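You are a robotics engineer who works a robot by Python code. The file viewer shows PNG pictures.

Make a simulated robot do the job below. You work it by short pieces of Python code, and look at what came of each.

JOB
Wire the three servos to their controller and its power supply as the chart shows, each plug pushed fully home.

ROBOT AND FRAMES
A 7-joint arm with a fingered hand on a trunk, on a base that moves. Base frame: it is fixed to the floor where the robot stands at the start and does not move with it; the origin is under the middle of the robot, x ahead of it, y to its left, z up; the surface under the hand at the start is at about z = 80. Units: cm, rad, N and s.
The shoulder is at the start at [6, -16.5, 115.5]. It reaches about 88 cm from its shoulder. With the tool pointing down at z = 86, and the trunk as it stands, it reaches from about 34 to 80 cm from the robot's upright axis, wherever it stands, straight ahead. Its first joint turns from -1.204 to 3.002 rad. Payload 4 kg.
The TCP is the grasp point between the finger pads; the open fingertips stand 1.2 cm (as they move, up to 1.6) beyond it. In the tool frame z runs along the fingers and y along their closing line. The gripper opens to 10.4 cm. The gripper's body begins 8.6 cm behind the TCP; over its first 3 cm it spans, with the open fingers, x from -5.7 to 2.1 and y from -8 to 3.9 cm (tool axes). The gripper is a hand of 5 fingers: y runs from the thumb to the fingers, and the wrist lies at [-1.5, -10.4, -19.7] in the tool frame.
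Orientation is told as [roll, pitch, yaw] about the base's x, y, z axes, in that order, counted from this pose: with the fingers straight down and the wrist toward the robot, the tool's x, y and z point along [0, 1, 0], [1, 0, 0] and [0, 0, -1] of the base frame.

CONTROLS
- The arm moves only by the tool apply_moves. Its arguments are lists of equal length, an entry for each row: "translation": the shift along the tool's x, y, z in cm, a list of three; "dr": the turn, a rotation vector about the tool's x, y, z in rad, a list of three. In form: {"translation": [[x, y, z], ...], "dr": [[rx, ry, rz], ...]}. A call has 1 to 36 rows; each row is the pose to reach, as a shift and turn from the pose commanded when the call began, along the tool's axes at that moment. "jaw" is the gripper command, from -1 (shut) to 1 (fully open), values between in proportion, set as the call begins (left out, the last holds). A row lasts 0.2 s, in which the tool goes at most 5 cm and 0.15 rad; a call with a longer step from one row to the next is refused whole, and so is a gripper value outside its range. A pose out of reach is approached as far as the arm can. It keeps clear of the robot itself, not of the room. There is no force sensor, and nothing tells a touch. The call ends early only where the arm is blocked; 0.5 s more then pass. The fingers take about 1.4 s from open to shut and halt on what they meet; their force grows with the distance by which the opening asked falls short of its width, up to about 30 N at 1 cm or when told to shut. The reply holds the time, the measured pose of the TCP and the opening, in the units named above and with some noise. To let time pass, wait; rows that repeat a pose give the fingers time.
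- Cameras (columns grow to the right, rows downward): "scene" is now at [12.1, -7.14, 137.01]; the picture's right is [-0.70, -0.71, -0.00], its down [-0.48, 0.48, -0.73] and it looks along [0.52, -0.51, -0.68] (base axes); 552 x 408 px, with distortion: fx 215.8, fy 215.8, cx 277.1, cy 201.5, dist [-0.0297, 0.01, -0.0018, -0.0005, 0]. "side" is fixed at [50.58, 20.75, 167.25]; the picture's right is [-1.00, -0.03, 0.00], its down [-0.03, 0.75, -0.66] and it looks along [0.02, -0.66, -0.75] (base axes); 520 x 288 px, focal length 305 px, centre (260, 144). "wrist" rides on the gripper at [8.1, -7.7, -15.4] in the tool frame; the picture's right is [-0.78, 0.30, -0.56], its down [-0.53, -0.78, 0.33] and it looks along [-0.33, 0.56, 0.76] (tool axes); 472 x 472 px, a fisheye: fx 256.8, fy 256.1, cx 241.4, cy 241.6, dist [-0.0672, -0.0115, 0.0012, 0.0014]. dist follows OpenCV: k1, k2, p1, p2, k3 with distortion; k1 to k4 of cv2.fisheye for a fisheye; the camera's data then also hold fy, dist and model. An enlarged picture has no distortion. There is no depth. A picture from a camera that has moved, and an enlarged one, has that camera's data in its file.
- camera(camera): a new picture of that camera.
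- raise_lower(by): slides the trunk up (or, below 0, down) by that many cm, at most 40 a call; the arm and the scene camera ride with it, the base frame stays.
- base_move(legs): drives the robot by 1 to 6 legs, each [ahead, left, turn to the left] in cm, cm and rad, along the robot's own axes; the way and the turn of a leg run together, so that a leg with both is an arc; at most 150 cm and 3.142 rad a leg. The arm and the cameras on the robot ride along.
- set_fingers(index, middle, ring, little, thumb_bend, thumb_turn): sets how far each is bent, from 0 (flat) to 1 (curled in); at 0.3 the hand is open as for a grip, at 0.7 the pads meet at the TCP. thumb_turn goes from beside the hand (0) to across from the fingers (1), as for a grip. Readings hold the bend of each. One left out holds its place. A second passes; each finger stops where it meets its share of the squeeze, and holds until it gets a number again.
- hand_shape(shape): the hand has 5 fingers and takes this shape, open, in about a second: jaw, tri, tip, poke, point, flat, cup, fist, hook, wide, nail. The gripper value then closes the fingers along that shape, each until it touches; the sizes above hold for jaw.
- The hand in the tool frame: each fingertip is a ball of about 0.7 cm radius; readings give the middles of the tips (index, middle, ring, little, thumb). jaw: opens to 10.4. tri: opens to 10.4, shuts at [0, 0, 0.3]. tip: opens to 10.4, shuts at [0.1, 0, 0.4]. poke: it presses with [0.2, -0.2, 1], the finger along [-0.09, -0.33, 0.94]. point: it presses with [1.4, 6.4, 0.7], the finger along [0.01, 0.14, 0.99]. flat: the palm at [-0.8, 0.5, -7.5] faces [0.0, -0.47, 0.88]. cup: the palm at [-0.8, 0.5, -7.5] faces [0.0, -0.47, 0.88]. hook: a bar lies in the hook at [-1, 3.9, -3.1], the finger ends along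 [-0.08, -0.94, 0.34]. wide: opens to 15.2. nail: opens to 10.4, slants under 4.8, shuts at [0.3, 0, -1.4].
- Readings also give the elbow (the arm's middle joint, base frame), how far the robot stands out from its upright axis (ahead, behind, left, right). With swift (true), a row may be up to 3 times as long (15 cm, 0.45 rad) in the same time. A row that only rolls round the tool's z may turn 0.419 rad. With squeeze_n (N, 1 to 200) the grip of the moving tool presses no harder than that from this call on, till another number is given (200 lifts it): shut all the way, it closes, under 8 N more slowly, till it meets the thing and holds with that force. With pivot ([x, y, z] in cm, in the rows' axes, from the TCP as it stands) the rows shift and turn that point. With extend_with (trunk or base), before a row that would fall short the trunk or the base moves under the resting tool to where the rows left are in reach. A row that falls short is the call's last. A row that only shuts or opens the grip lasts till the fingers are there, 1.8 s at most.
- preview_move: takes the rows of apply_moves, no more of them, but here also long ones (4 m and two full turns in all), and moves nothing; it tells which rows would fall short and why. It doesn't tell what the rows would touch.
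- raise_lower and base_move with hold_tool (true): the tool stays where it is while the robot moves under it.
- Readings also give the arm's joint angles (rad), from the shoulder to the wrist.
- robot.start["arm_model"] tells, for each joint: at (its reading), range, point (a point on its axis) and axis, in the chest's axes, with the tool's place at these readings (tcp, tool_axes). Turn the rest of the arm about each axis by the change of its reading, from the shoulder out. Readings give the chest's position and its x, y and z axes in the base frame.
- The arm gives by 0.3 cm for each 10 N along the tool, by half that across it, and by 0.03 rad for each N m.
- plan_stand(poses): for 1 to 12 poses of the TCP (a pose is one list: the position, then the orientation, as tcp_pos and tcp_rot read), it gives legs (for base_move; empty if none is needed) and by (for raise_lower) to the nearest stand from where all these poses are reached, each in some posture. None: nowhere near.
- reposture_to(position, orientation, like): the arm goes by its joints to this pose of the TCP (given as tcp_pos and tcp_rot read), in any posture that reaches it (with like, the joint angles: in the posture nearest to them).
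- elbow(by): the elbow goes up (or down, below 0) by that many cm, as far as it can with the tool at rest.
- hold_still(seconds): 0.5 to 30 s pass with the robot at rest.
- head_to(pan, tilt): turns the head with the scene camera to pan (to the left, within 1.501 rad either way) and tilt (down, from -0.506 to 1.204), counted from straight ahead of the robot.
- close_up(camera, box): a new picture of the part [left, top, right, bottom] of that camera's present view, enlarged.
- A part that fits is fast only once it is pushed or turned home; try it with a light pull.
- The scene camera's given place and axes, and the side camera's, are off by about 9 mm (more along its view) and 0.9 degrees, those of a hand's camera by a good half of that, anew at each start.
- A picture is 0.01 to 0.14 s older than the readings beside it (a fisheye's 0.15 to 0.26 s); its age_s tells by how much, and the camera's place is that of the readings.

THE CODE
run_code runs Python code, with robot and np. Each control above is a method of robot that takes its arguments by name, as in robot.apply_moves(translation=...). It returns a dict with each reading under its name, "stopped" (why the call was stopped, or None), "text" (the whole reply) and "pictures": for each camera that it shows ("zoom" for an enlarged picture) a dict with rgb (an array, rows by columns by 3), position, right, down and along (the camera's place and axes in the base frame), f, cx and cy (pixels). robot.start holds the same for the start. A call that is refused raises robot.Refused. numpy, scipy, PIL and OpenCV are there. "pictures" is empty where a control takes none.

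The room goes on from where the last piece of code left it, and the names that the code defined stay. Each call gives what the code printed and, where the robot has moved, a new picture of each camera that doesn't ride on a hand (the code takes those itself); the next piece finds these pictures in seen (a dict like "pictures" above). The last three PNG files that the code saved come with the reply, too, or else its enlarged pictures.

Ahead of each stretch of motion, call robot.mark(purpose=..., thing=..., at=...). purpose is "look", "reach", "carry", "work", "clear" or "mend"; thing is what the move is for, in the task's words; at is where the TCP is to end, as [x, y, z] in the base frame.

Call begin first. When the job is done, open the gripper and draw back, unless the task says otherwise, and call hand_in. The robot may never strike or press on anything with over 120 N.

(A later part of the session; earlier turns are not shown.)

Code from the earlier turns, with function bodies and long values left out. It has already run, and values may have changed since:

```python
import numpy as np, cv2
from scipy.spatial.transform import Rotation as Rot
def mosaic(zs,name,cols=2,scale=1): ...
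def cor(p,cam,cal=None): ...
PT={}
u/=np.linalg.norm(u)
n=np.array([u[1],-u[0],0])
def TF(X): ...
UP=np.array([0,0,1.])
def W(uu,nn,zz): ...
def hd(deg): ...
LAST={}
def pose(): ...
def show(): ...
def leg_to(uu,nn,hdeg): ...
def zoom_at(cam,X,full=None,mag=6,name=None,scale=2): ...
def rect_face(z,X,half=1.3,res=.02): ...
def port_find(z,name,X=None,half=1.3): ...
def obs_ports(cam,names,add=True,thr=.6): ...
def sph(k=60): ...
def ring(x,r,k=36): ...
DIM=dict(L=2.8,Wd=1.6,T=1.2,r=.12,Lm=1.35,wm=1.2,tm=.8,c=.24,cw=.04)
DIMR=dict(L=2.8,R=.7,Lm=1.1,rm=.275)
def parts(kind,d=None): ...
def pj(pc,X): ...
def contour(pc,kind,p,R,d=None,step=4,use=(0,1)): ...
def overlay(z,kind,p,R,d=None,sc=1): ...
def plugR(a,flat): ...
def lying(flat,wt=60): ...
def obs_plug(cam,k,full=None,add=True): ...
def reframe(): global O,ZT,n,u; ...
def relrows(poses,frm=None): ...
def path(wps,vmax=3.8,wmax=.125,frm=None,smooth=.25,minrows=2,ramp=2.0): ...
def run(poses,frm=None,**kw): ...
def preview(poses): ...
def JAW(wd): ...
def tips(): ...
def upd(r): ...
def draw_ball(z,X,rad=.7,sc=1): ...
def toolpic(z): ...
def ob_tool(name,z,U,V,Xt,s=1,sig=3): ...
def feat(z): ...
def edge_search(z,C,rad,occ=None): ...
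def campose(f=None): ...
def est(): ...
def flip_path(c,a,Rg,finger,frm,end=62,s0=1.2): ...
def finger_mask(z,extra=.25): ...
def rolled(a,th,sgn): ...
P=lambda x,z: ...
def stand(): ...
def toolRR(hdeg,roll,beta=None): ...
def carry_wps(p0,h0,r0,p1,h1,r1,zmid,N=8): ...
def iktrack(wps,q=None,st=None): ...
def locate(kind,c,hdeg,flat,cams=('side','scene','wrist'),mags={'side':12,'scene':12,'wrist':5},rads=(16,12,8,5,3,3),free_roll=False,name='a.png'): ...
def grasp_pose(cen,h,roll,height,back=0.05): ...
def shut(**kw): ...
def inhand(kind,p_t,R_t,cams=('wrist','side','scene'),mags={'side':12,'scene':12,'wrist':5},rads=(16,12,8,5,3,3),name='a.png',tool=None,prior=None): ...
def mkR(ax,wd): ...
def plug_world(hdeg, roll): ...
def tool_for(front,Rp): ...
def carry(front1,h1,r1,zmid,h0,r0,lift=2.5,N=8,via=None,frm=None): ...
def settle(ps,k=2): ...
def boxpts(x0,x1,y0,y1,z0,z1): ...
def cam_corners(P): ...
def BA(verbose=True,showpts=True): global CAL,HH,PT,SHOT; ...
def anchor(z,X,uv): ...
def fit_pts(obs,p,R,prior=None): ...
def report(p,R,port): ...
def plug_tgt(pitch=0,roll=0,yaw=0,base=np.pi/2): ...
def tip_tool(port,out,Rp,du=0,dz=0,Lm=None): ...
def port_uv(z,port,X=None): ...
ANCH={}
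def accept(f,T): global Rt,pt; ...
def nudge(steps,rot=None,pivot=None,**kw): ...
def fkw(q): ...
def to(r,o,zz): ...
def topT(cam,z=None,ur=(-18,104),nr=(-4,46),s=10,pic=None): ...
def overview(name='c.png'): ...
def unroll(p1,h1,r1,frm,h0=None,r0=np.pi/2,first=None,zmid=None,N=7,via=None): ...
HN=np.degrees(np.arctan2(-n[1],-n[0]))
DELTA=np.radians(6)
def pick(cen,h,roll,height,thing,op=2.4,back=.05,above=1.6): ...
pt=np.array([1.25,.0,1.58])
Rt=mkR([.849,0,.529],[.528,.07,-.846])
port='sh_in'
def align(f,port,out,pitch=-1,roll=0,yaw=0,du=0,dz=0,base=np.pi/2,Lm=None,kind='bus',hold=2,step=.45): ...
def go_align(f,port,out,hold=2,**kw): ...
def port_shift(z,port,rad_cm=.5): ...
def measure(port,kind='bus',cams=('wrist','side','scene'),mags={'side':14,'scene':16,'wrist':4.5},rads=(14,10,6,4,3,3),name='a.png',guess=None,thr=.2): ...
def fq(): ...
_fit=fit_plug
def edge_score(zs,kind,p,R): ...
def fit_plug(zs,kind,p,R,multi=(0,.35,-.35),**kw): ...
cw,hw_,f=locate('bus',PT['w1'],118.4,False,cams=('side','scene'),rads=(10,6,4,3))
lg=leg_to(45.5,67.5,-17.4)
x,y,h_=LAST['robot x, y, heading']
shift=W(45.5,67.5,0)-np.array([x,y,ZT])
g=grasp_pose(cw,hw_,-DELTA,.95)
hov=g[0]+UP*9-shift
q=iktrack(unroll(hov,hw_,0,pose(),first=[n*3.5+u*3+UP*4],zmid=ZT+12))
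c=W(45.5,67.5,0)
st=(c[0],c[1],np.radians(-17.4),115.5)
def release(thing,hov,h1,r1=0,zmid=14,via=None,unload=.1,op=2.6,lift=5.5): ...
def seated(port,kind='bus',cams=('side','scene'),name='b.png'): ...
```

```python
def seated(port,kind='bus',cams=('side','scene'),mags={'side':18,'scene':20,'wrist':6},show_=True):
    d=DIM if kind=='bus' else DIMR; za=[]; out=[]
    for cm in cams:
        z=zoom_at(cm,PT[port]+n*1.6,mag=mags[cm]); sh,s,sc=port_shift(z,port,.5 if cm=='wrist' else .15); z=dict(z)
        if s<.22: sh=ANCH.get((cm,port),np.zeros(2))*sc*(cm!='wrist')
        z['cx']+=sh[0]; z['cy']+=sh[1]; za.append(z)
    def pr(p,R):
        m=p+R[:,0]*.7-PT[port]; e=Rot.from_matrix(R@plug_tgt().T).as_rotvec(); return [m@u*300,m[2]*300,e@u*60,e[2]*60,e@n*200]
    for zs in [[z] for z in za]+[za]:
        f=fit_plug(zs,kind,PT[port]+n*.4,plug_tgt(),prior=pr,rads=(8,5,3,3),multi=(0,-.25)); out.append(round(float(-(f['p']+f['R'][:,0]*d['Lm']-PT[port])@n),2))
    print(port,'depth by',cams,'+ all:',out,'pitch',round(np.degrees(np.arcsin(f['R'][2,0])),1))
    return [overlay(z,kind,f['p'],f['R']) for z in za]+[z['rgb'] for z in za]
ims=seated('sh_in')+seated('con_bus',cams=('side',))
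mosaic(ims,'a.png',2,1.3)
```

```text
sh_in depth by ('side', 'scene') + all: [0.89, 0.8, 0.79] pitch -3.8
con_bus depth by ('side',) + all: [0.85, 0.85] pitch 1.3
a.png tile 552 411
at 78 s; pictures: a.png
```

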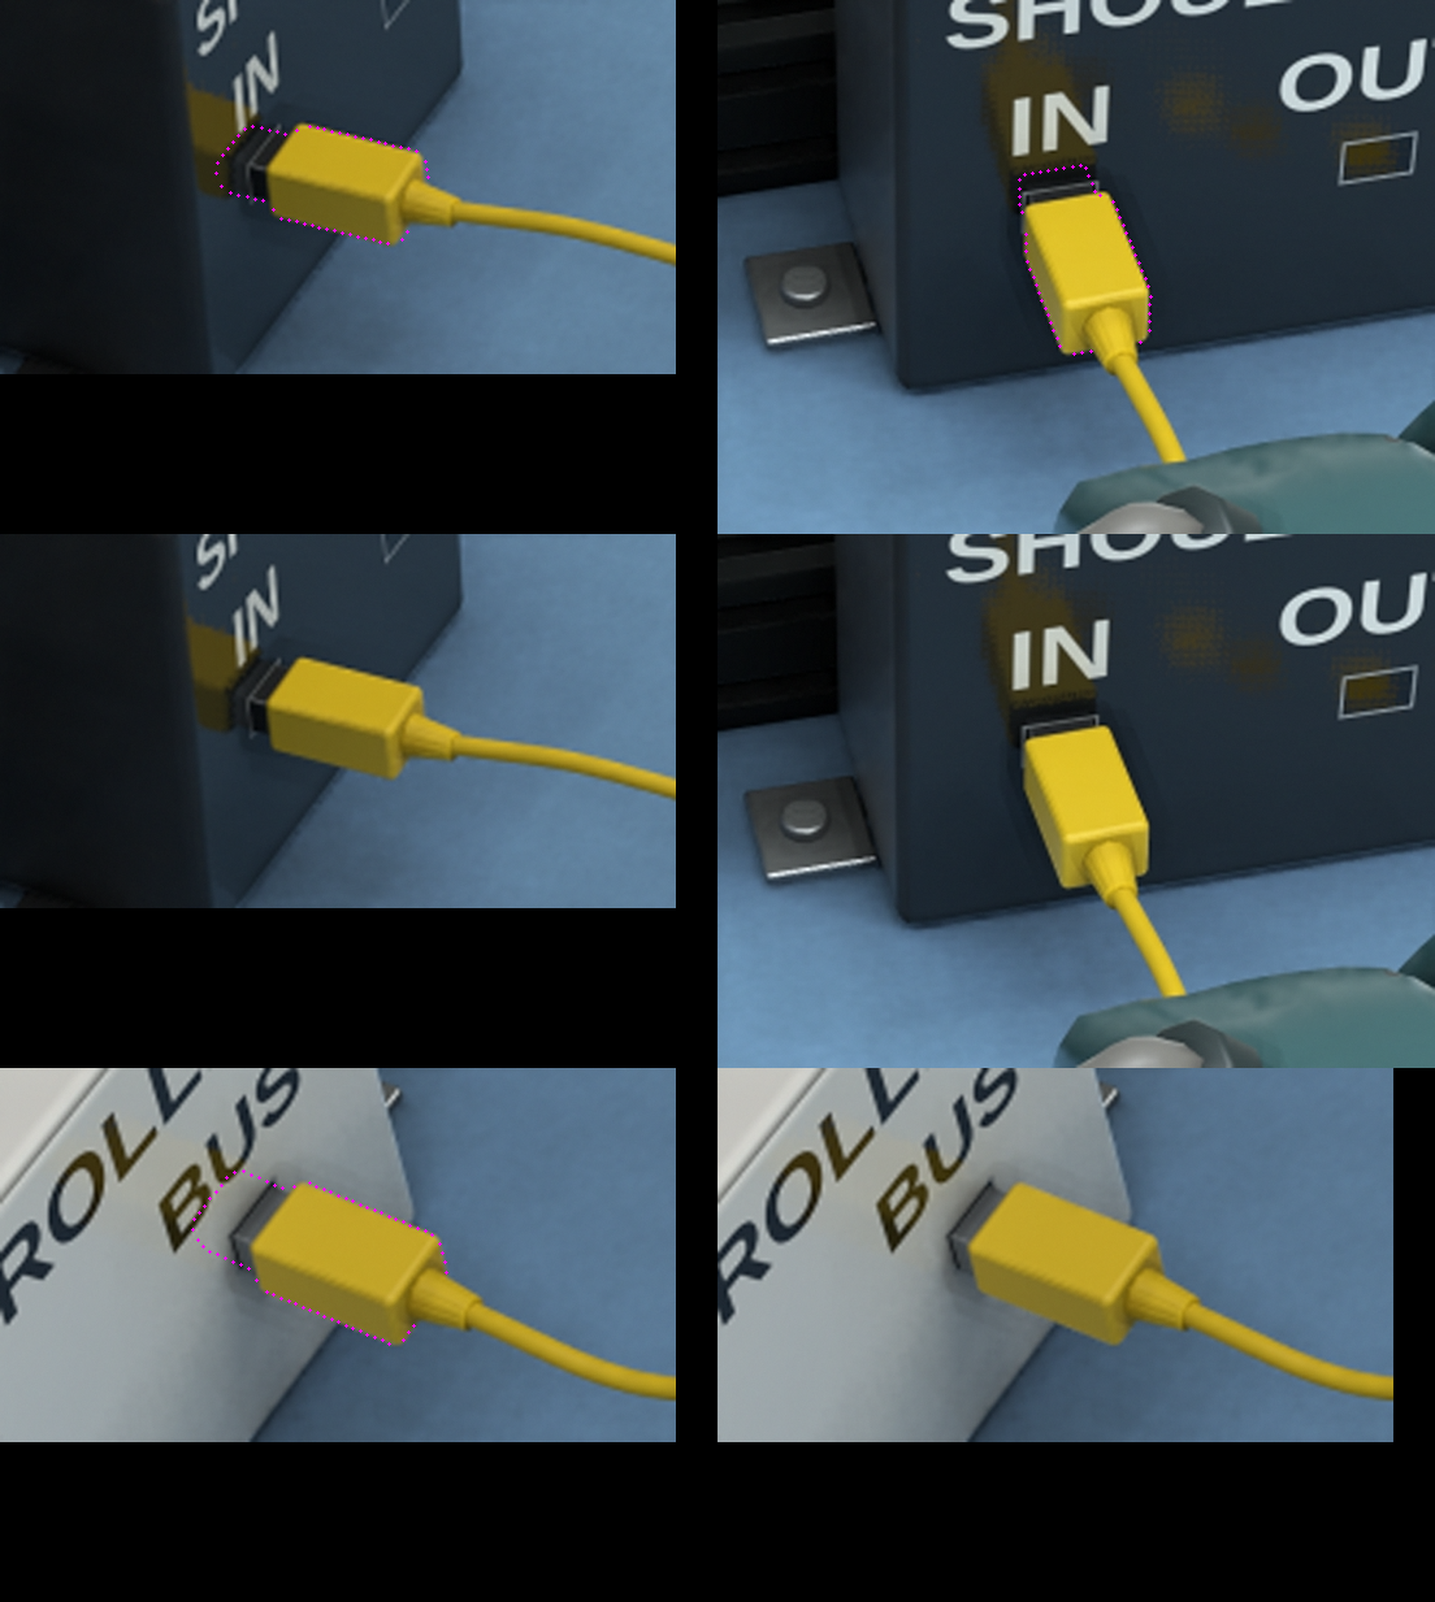

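```python
def pick(cen,h,roll,height,thing,op=2.3,back=.05,above=1.7):
    g=grasp_pose(cen,h,roll,height,back); frm=est()
    robot.mark(purpose='reach',thing=thing,at=[float(v) for v in g[0]])
    run(path([(g[0]+UP*above,g[1]),(g[0]+UP*.4,g[1])],frm=frm,vmax=2.2,wmax=.1,smooth=.15)+[g],frm=frm,jaw=JAW(op))
    print('tips-centre',tips()[[0,4]]-cen,'elbow',TF(LAST['elbow']))
    shut()
def after_pick(kind,cen,h,flat=False,cams=('wrist','side','scene')):
    global pt,Rt
    L=(DIM if kind=='bus' else DIMR)['L']; p,R=campose(); p=(p+pose()[0])/2; ft=np.array(LAST['fingertips']); yaw=np.degrees(np.arctan2(ft[0,0]-ft[4,0],2.4))
    pt,Rt,f,zs=inhand(kind,R.T@(cen+hd(h+yaw)*L/2-p),R.T@plugR(hd(h+yaw),flat),rads=(16,12,8,5,3,3),cams=cams,tool=(p,R),prior=lambda pp,RR:[RR[2,0]*100,(pp[2]-cen[2])*30])
    print('tips in plug',(tips()[[0,4]]-f['p'])@f['R']); return f
pick(cw,hw_,-DELTA,.92,'white cable, first plug')
f=after_pick('bus',cw,hw_)
```

```text
reading vs camera pose [-0.22   0.132 -0.094] [ 0.051 -0.12   0.189]
err [-0.001 -0.079  0.284] [ 0.032 -0.001  0.088]
t 79.7 tcp [ 50.38 -27.54  81.48] TF [21.881 31.44   1.488] rpy [0.559, -0.105, 0.492] w 1.98 q [0.949, 0.396, -1.499, 1.885, 0.838, -0.674, 0.899]
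tips-centre [[ 1.625  0.794  0.454]
 [-1.537 -1.017  0.29 ]] elbow [70.714 32.666 17.058]
t 81.0 tcp [ 50.34 -27.57  81.21] TF [21.924 31.466  1.218] rpy [0.559, -0.103, 0.492] w 0.38 q [0.948, 0.394, -1.499, 1.883, 0.836, -0.674, 0.901]
[[0.17, 0.74, 0.39], [-0.72, -0.5, -5.21], [-2.49, -0.72, -5.98], [-3.65, -0.78, -6.69], [0.21, -1.22, 0.29]] [0.68, 0.96, 0.98, 0.99, 0.66, 1.0]
('wrist', 'side', 'scene') front [ 49.349 -26.091  80.745] TF [20.931 32.943  0.753] in tool [ 1.165 -0.206  1.286] axis [ 0.842 -0.005  0.54 ] wide [ 0.539  0.085 -0.838] rms 0.61 153 sd [0.006 0.006 0.01 ] [0.393 0.447 0.218]
   heading 118.3 pitch -0.7 roll 89.0
a.png tile 552 472
tips in plug [[-1.426  0.267  0.938]
 [-1.44   0.205 -1.024]]
at 81 s; pictures: scene, side, a.png
```

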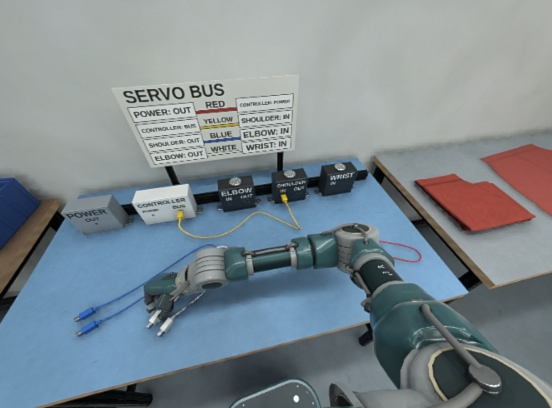

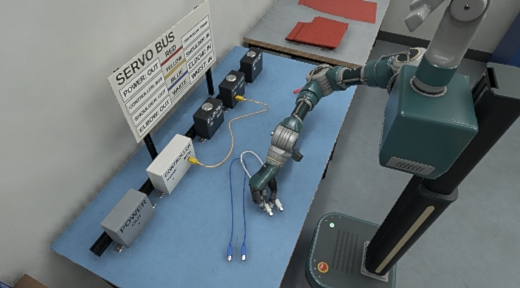

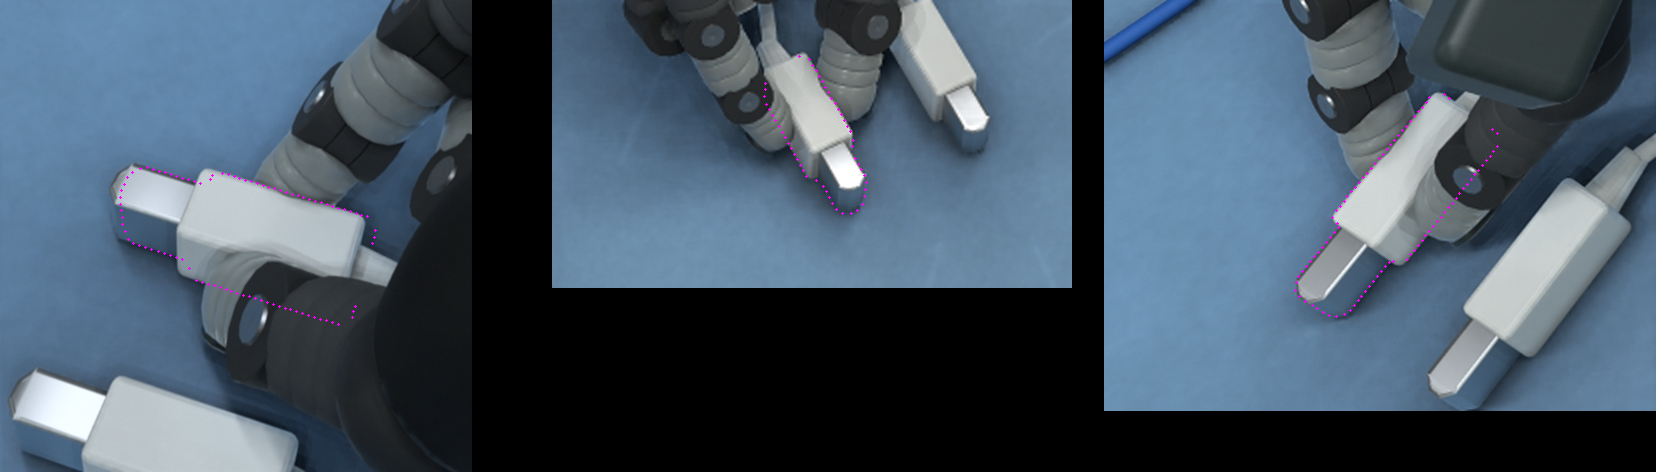

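```python
def carry_to(port,thing,h0,r0=0,r1=np.pi/2,via=None,zmid=10,N=8,out=2.8,tgt=None,check=True,lift=2.5):
    frm=est(); tgt=plug_tgt(-1,.5,base=r1) if tgt is None else tgt
    wps=carry(PT[port]+n*6.5+UP*1.8,HN,r1,ZT+zmid,h0,r0,frm=frm,via=via,N=N,lift=lift)+[tool_for(PT[port]+n*out+UP*.3,tgt)]
    ps=path(wps,frm=frm,vmax=3.4,wmax=.13); print(len(ps)); k=int(np.ceil(len(ps)/36)); r=robot.preview_move(**relrows(ps[::-1][::k][::-1])); print(r['text'])
    assert 'every row is in reach' in r['text']
    robot.mark(purpose='carry',thing=thing,at=[float(v) for v in wps[-1][0]])
    run(settle(ps),frm=frm); print(LAST['fingertips'],'elbow',TF(LAST['elbow']))
port='wr_in'; pt=pt+np.array([.08,0,.05])
r=robot.preview_move(**relrows(path(carry(PT[port]+n*6.5+UP*1.8,HN,np.pi/2,ZT+10,hw_,0,via=n*4)+[tip_tool(port,-2.0,plug_tgt())],vmax=5,wmax=.2))); print(r['text'])
assert 'every row is in reach' in r['text']
carry_to(port,'white plug to WRIST: IN',hw_,via=n*4)
f,za,T=measure(port,rads=(18,12,8,5,3,3)); overview()
```

```text
every row is in reach
fingertips at the last pose, as now bent (base frame): [[56.4, -93.7, 83.6], [51.3, -96.1, 85.2], [49.7, -95.1, 85.4], [48.6, -94.6, 85.5], [56.4, -93.7, 85.6]]
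reading vs camera pose [-0.134  0.16   0.055] [-0.066  0.027 -0.1  ]
27
every row is in reach
fingertips at the last pose, as now bent (base frame): [[53.1, -92.4, 83.9], [48.1, -94.7, 85.6], [46.5, -93.8, 85.9], [45.3, -93.2, 86.0], [53.2, -92.4, 85.9]]
err [ 0.17   0.101 -0.177] [-0.077 -0.257 -0.196]
t 86.9 tcp [ 52.95 -92.51  84.54] TF [81.038  4.454  4.548] rpy [0.383, 1.476, -2.15] w 0.45 q [0.782, 1.201, -1.026, 1.11, 2.299, -0.969, 1.658]
[[0.1, 0.84, 0.46], [-0.82, -0.32, -5.96], [-2.46, -0.34, -6.61], [-3.72, -0.47, -7.11], [0.15, -1.35, 0.32]] elbow [91.354 46.823 26.548]
   wrist shift cm [0.061 0.029] 0.91
   side shift cm [-0.02  -0.058] 0.68
   scene shift cm [0.071 0.032] 0.95
tip vs port: right -0.32 out 1.32 up 0.21 | yaw(left+) -1.5 pitch(up+) -0.8 roll(right side up+) -1.6
  rms 0.59 153 moved in hand [-0.005 -0.059  0.158]
a.png tile 552 472
c.png tile 1220 500
at 87 s; pictures: scene, side, a.png, c.png
```

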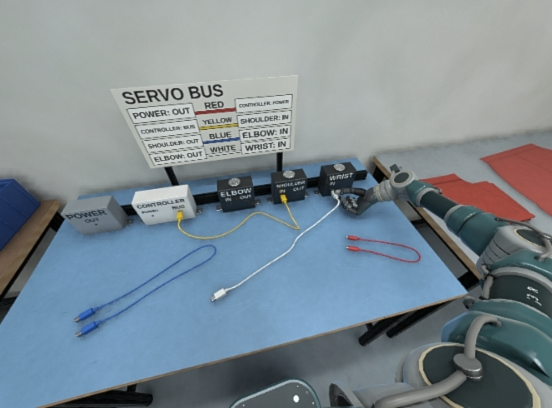

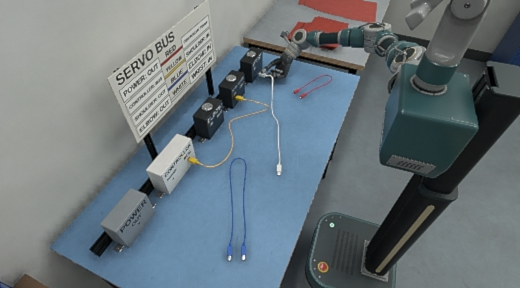

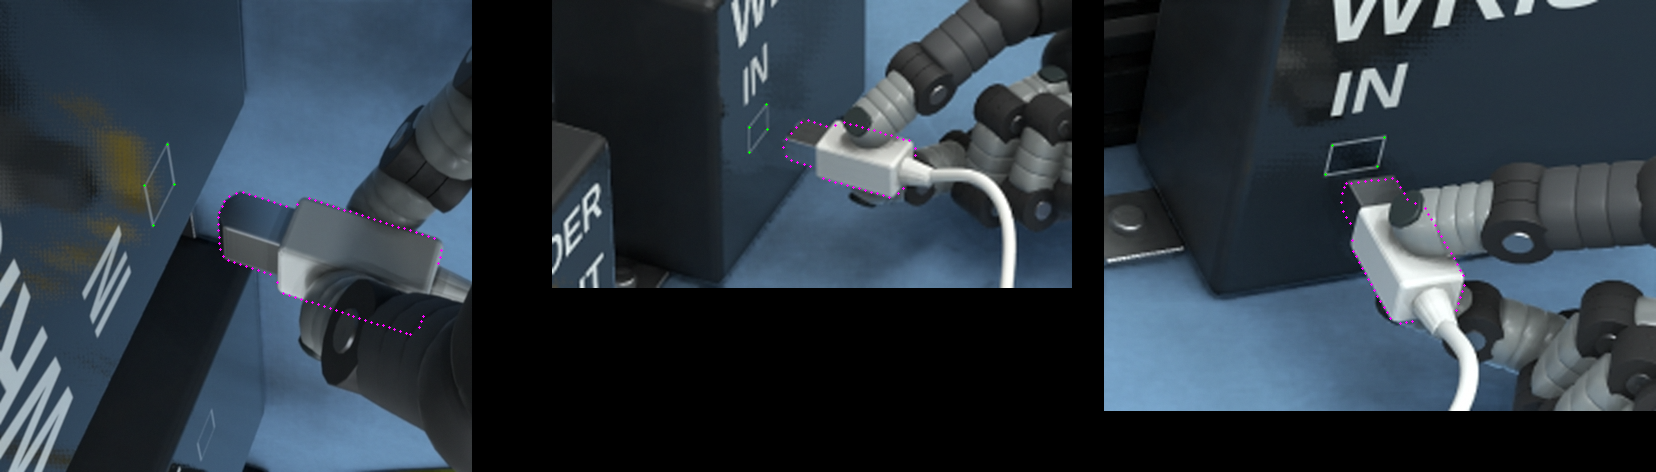

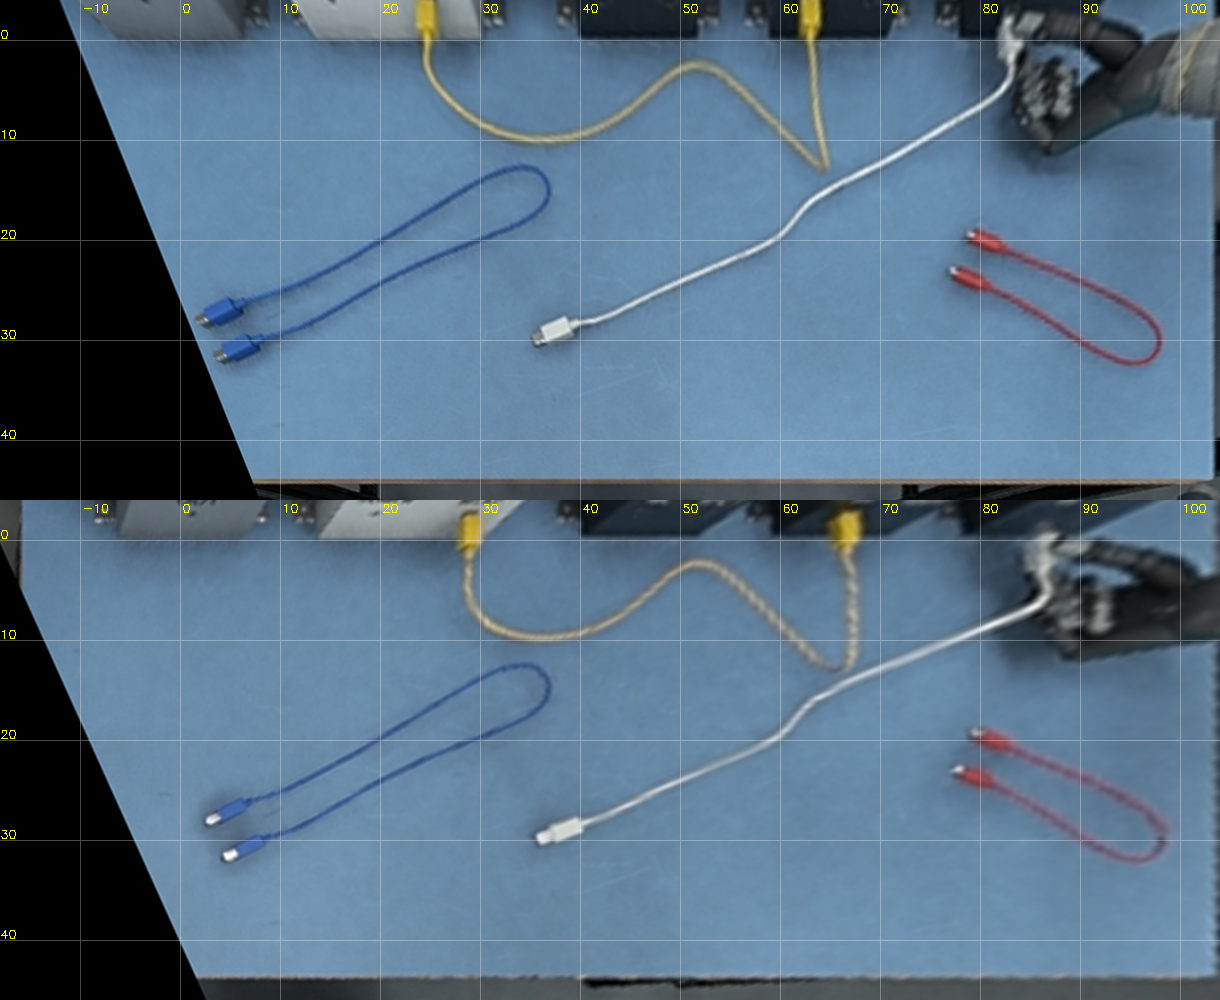

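```python
def enter(f,port,thing,out=.3,depth=.55,**kw):
    ps,frm=align(f,port,out,**kw); p,R=ps[-1]; k=int(np.ceil((out+depth)/.25))
    ps+=[(p-n*(out+depth)*(i+1)/k,R) for i in range(k)]; ps+=[ps[-1]]*1
    robot.mark(purpose='work',thing=thing,at=[float(v) for v in ps[-1][0]-n*.6])
    run(ps,frm=frm); print(fq())
accept(f,T); enter(f,port,'push the white plug into WRIST: IN',pitch=-1,roll=0,yaw=-.5)
f,za,T=measure(port)
```

```text
correction [ 0.32 -0.21] [-1.337  0.832  1.054]
err [-0.167 -0.181  0.14 ] [0.255 0.132 0.078]
t 89.0 tcp [ 54.38 -93.76  84.5 ] TF [81.653  2.657  4.508] rpy [0.35, 1.451, -2.163] w 0.44 q [0.848, 1.133, -1.033, 0.991, 2.239, -1.042, 1.644]
tcp n 2.66 / 2.78 chest n 66.95 scene n 52.83 tips [[0.12, 0.87, 0.39], [0.15, -1.39, 0.28]]
   wrist shift cm [ 0.094 -0.089] 0.27
   side shift cm [-0.023 -0.053] 0.39
   scene shift cm [0.062 0.023] 0.58
tip vs port: right 0.00 out -0.35 up -0.00 | yaw(left+) 2.9 pitch(up+) -1.2 roll(right side up+) 0.6
  rms 0.47 141 moved in hand [-0.144  0.011  0.086]
a.png tile 552 472
at 89 s; pictures: scene, side, a.png
```

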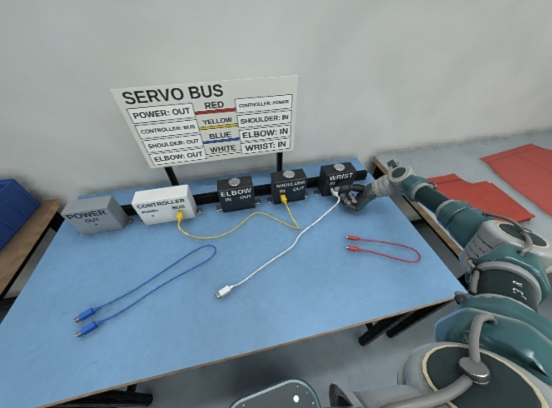

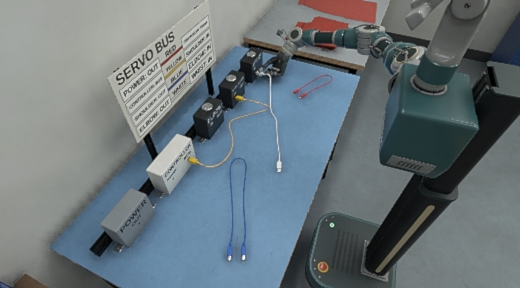

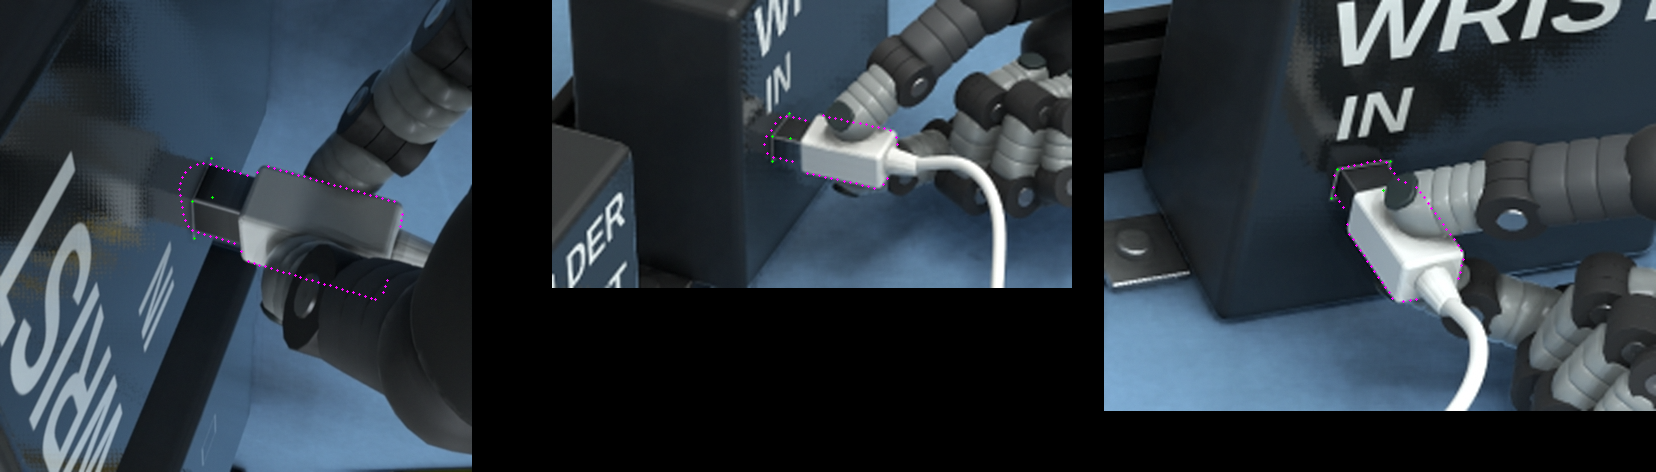

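```python
def press(f,port,kind='bus',over=.55,home=.9,side=.08,cams=('wrist','side','scene')):
    Lm=(DIM if kind=='bus' else DIMR)['Lm']; a_=f['R'][:,0]; depth=-(f['p']+a_*Lm-PT[port])@n; D_=home-depth+over
    c=u*(a_@u)*2.3-u*side+UP*a_[2]*1.2; print('lateral',c@u,c[2],'push',D_); k=int(np.ceil(D_/.28))
    nudge([c*min(1,(i+1)/2)-n*D_*(i+1)/k for i in range(k)]+[c-n*D_]); print(fq())
    f2,za,T=measure(port,kind,cams=cams,guess=(PT[port]+n*(Lm-home),plug_tgt())); return f2
def pull(port,thing,kind='bus',back=.85,home=.9,side=.05,cams=('wrist','side','scene')):
    Lm=(DIM if kind=='bus' else DIMR)['Lm']
    robot.mark(purpose='work',thing=thing,at=[float(v) for v in pose()[0]+n*.2]); c=u*side
    nudge([c*.5+n*back*.45,c+n*back*.85,c+n*back,c+n*back]); print(fq())
    f2,za,T=measure(port,kind,cams=cams,guess=(PT[port]+n*(Lm-home),plug_tgt()),name='b.png'); return f2
f=press(f,port)
zw=zoom_at('wrist',PT[port]+n*1,mag=6)
depth=-(f['p']+f['R'][:,0]*1.3-PT[port])@n
if depth>.84:
    f=pull(port,'check the white plug with a light pull'); zw2=zoom_at('wrist',PT[port]+n*1,mag=6); mosaic([zw,zw2],'c.png',2,1.5)
```

```text
lateral -0.19658711896480258 -0.024134086627004087 push 1.1034980271448391
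err [-0.456 -0.004 -0.196] [0.05  0.174 0.162]
t 90.1 tcp [ 55.02 -94.    84.28] TF [81.632  1.974  4.288] rpy [0.325, 1.45, -2.185] w 0.3 q [0.874, 1.093, -1.035, 0.93, 2.22, -1.072, 1.635]
tcp n 1.97 / 2.07 chest n 67.06 scene n 53.13 tips [[0.09, 0.89, 0.46], [0.0, -1.22, 0.18]]
   wrist shift cm [ 0.008 -0.112] 0.22
   side shift cm [-0.023 -0.049] 0.27
   scene shift cm [0.061 0.028] 0.52
tip vs port: right -0.03 out -0.82 up -0.03 | yaw(left+) 4.1 pitch(up+) 1.6 roll(right side up+) 0.1
  rms 0.48 127 moved in hand [-0.361 -0.008  0.027]
a.png tile 552 472
at 90 s; pictures: scene, side, a.png
```

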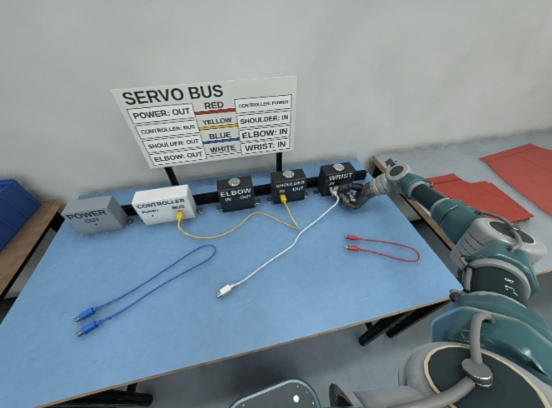

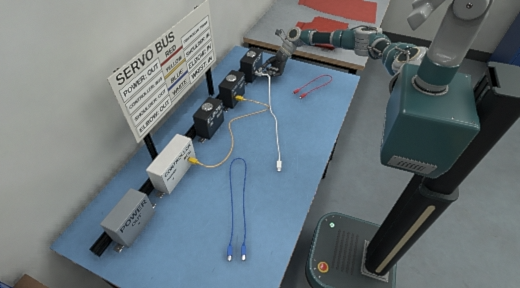

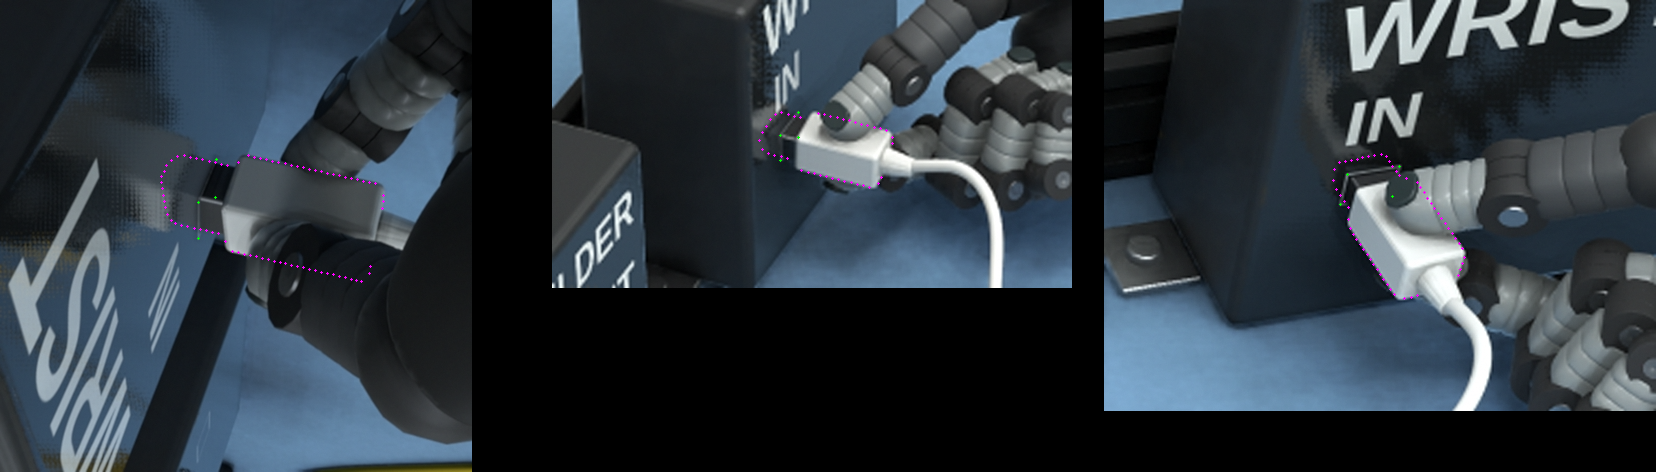

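```python
nudge([-u*.15+UP*.05,-u*.3-n*.1+UP*.1,-u*.33-n*.25+UP*.1,-u*.33-n*.25+UP*.1]); print(fq())
f,za,T=measure(port,guess=(PT[port]+n*.4,plug_tgt()))
zw=zoom_at('wrist',PT[port]+n*1,mag=6,name='b.png')
```

```text
err [ 0.174 -0.151  0.06 ] [-0.153  0.082 -0.056]
t 91.3 tcp [ 55.55 -93.94  84.44] TF [81.376  1.506  4.448] rpy [0.328, 1.447, -2.183] w 0.38 q [0.88, 1.091, -1.035, 0.934, 2.211, -1.066, 1.648]
tcp n 1.51 / 1.58 chest n 67.03 scene n 53.02 tips [[0.09, 0.89, 0.46], [0.07, -1.09, 0.25]]
   wrist shift cm [-0.214 -0.085] 0.2
   side shift cm [-0.023 -0.049] 0.08
   scene shift cm [0.061 0.028] 0.08
tip vs port: right -0.02 out -1.09 up -0.02 | yaw(left+) 0.7 pitch(up+) 2.7 roll(right side up+) 1.8
  rms 0.6 86 moved in hand [-0.415  0.117 -0.29 ]
a.png tile 552 472
at 91 s; pictures: scene, side, a.png, b.png
```

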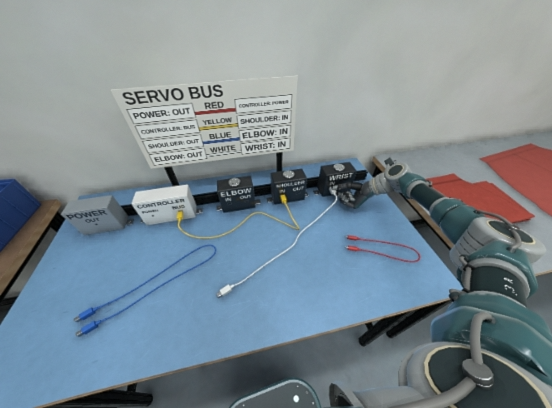

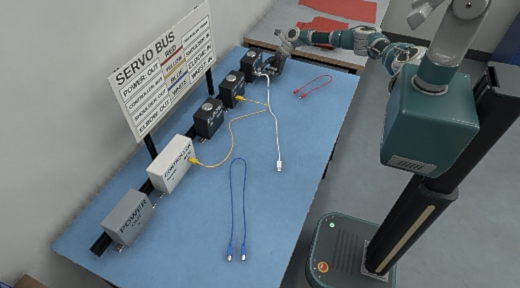

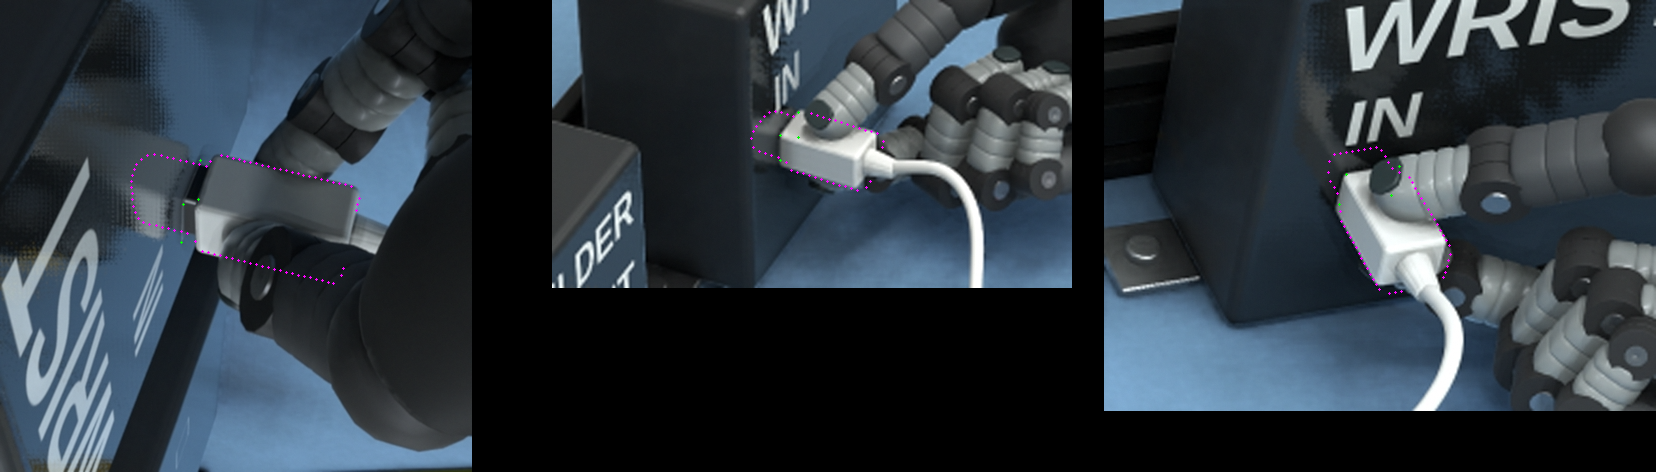

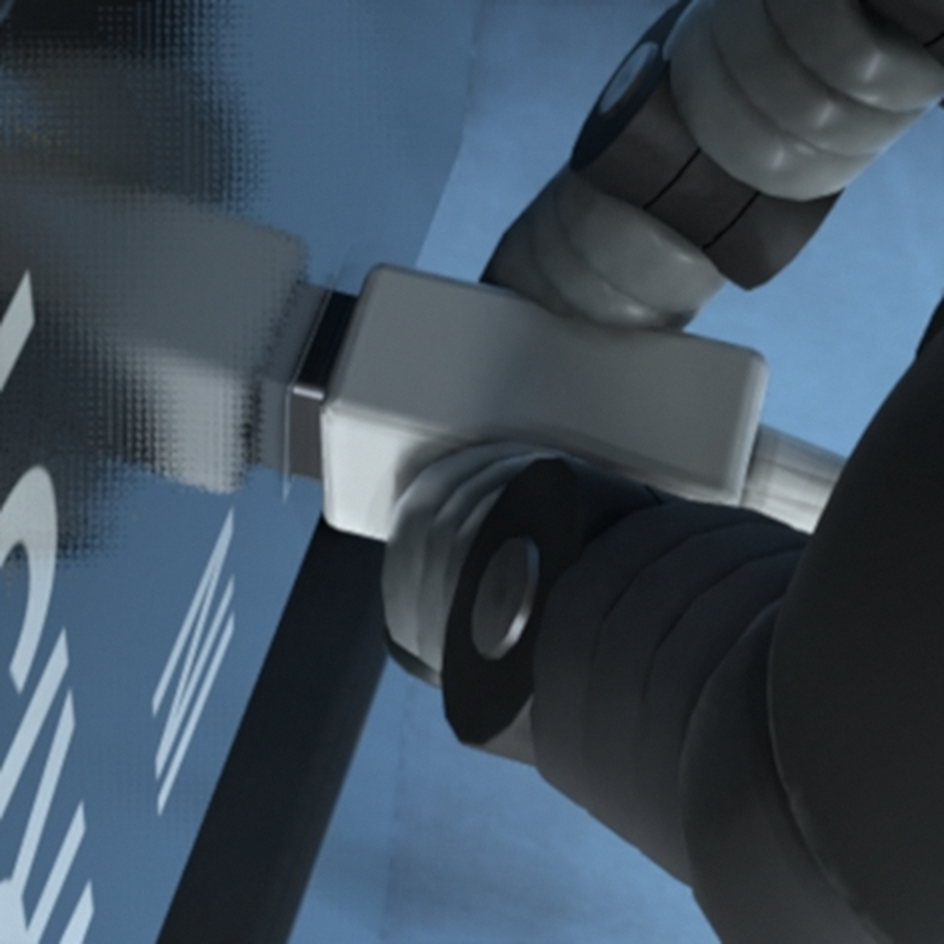

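```python
nudge([-n*.15,-n*.3,-n*.3,-n*.3,-n*.3]); print(fq())
f,za,T=measure(port,guess=(PT[port]+n*.05,plug_tgt()),thr=.3)
zw=zoom_at('wrist',PT[port]+n*1,mag=6,name='b.png'); z1=zoom_at('side',PT[port]+n*1.3,mag=20); z2=zoom_at('scene',PT[port]+n*1.3,mag=22); mosaic([z1,z2],'c.png',2,1.5)
```

```text
err [-0.228  0.074  0.01 ] [ 0.154  0.019 -0.064]
t 92.4 tcp [ 55.6  -93.98  84.45] TF [81.394  1.444  4.458] rpy [0.313, 1.449, -2.199] w 0.4 q [0.887, 1.082, -1.037, 0.922, 2.206, -1.073, 1.648]
tcp n 1.44 / 1.72 chest n 67.09 scene n 53.17 tips [[0.09, 0.89, 0.46], [0.01, -1.08, 0.22]]
   wrist shift cm [-0. -0.] 0.1
   side shift cm [-0.023 -0.049] 0.08
   scene shift cm [0.061 0.028] 0.07
tip vs port: right -0.15 out -1.09 up 0.23 | yaw(left+) 2.1 pitch(up+) 4.9 roll(right side up+) -4.4
  rms 0.66 89 moved in hand [-0.411 -0.054 -0.221]
a.png tile 552 472
c.png tile 552 411
at 92 s; pictures: scene, side, a.png, b.png, c.png
```

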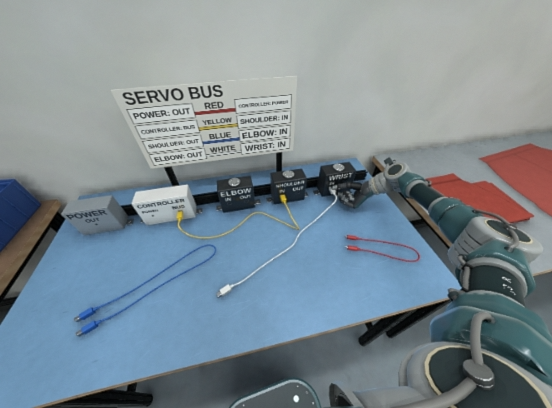

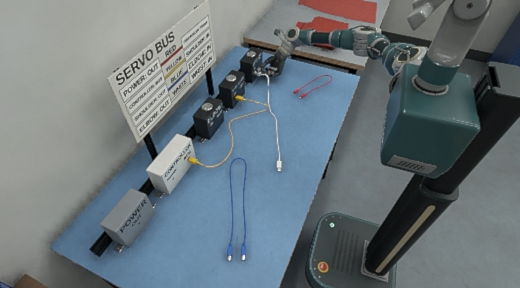

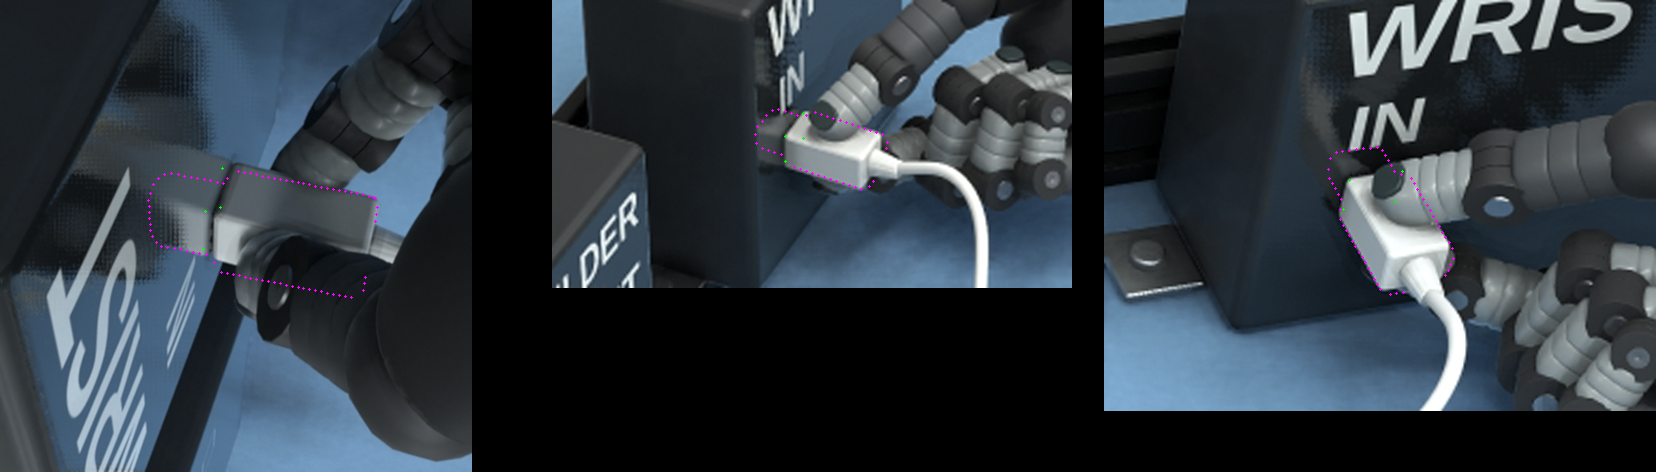

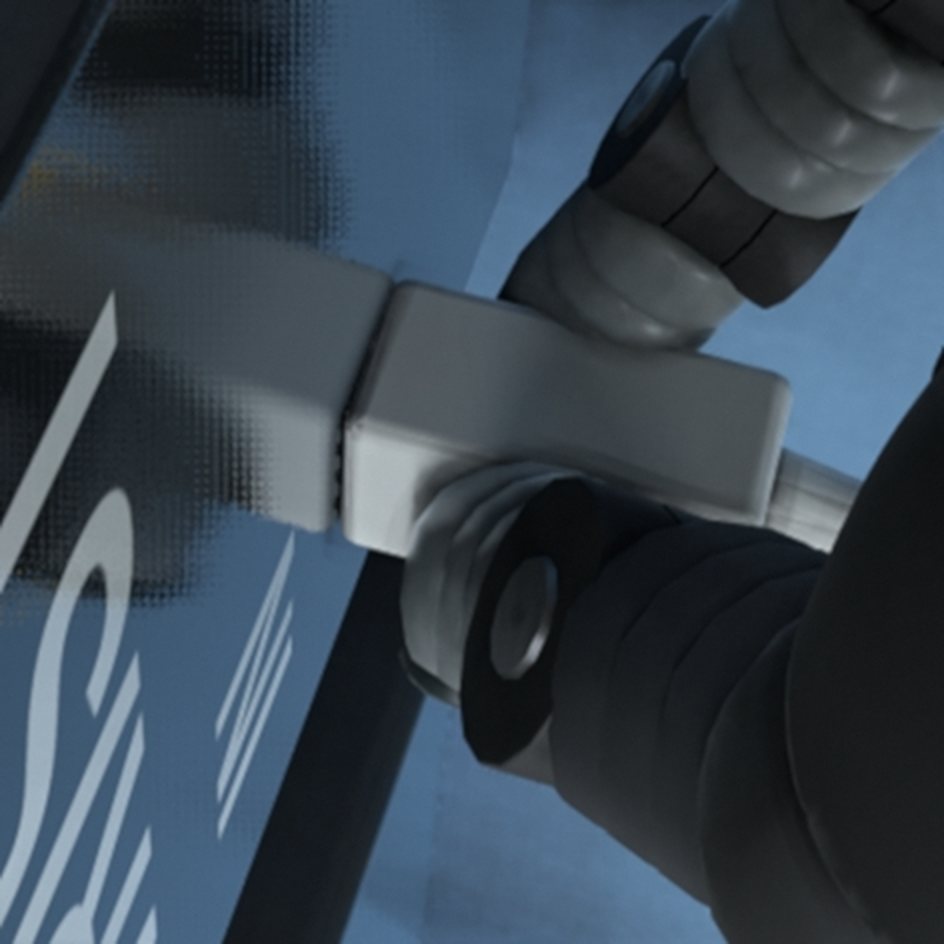

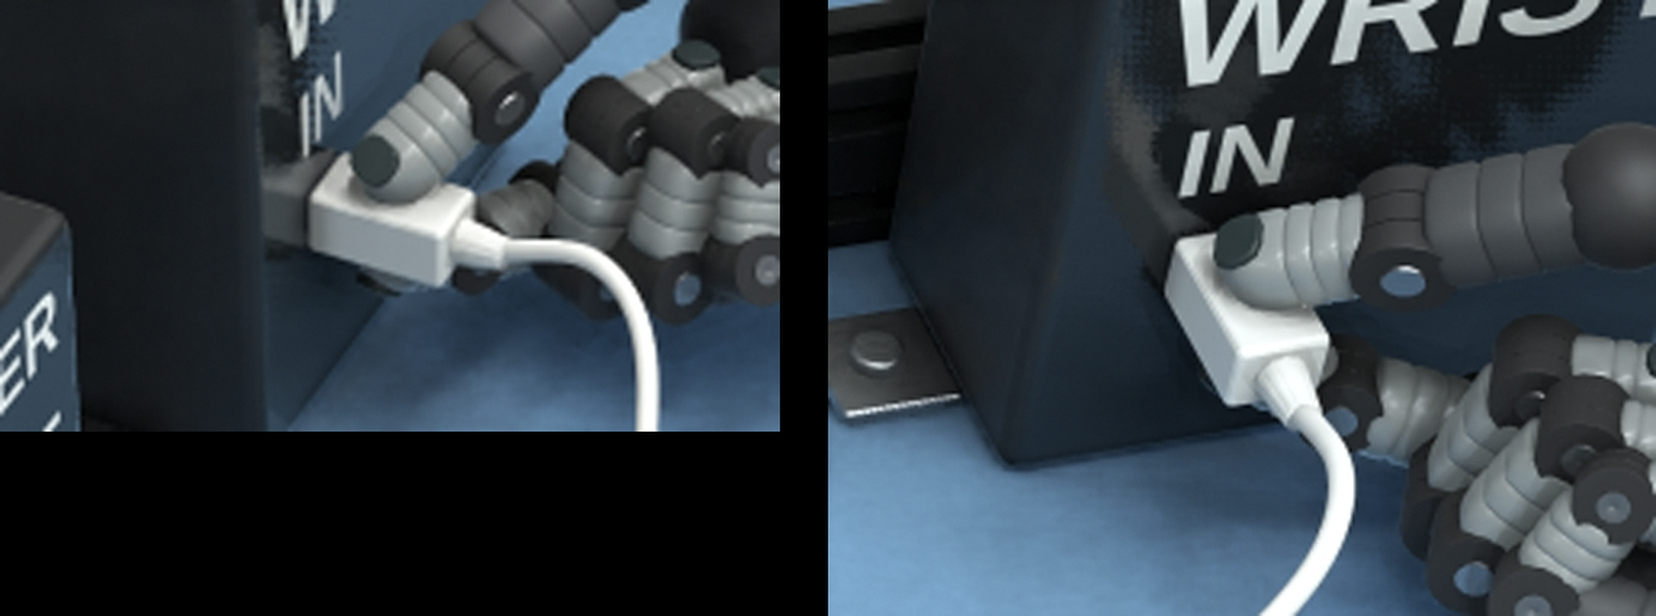

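```python
def gap_pics(port,name='b.png'):
    zw=zoom_at('wrist',PT[port]+n*1,mag=6); z1=zoom_at('side',PT[port]+n*1.3,mag=18); z2=zoom_at('scene',PT[port]+n*1.3,mag=20); mosaic([zw,z1,z2],name,3); return zw,z1,z2
def pull(port,thing,back=.85,side=.1,dz=0):
    robot.mark(purpose='work',thing=thing,at=[float(v) for v in pose()[0]+n*.2]); c=u*side+UP*dz
    nudge([c*.5+n*back*.45,c+n*back*.85,c+n*back,c+n*back,c+n*back]); print(fq()); gap_pics(port)
pull(port,'check the white plug with a light pull',back=.85)
```

```text
err [ 0.655 -0.089  0.06 ] [-0.326 -0.168 -0.266]
t 93.5 tcp [ 55.43 -93.84  84.51] TF [81.329  1.655  4.518] rpy [0.359, 1.446, -2.158] w 0.4 q [0.867, 1.103, -1.03, 0.958, 2.215, -1.052, 1.653]
tcp n 1.65 / 1.78 chest n 66.89 scene n 52.82 tips [[0.1, 0.94, 0.39], [0.17, -1.15, 0.21]]
b.png tile 552 472
at 94 s; pictures: scene, side, b.png
```

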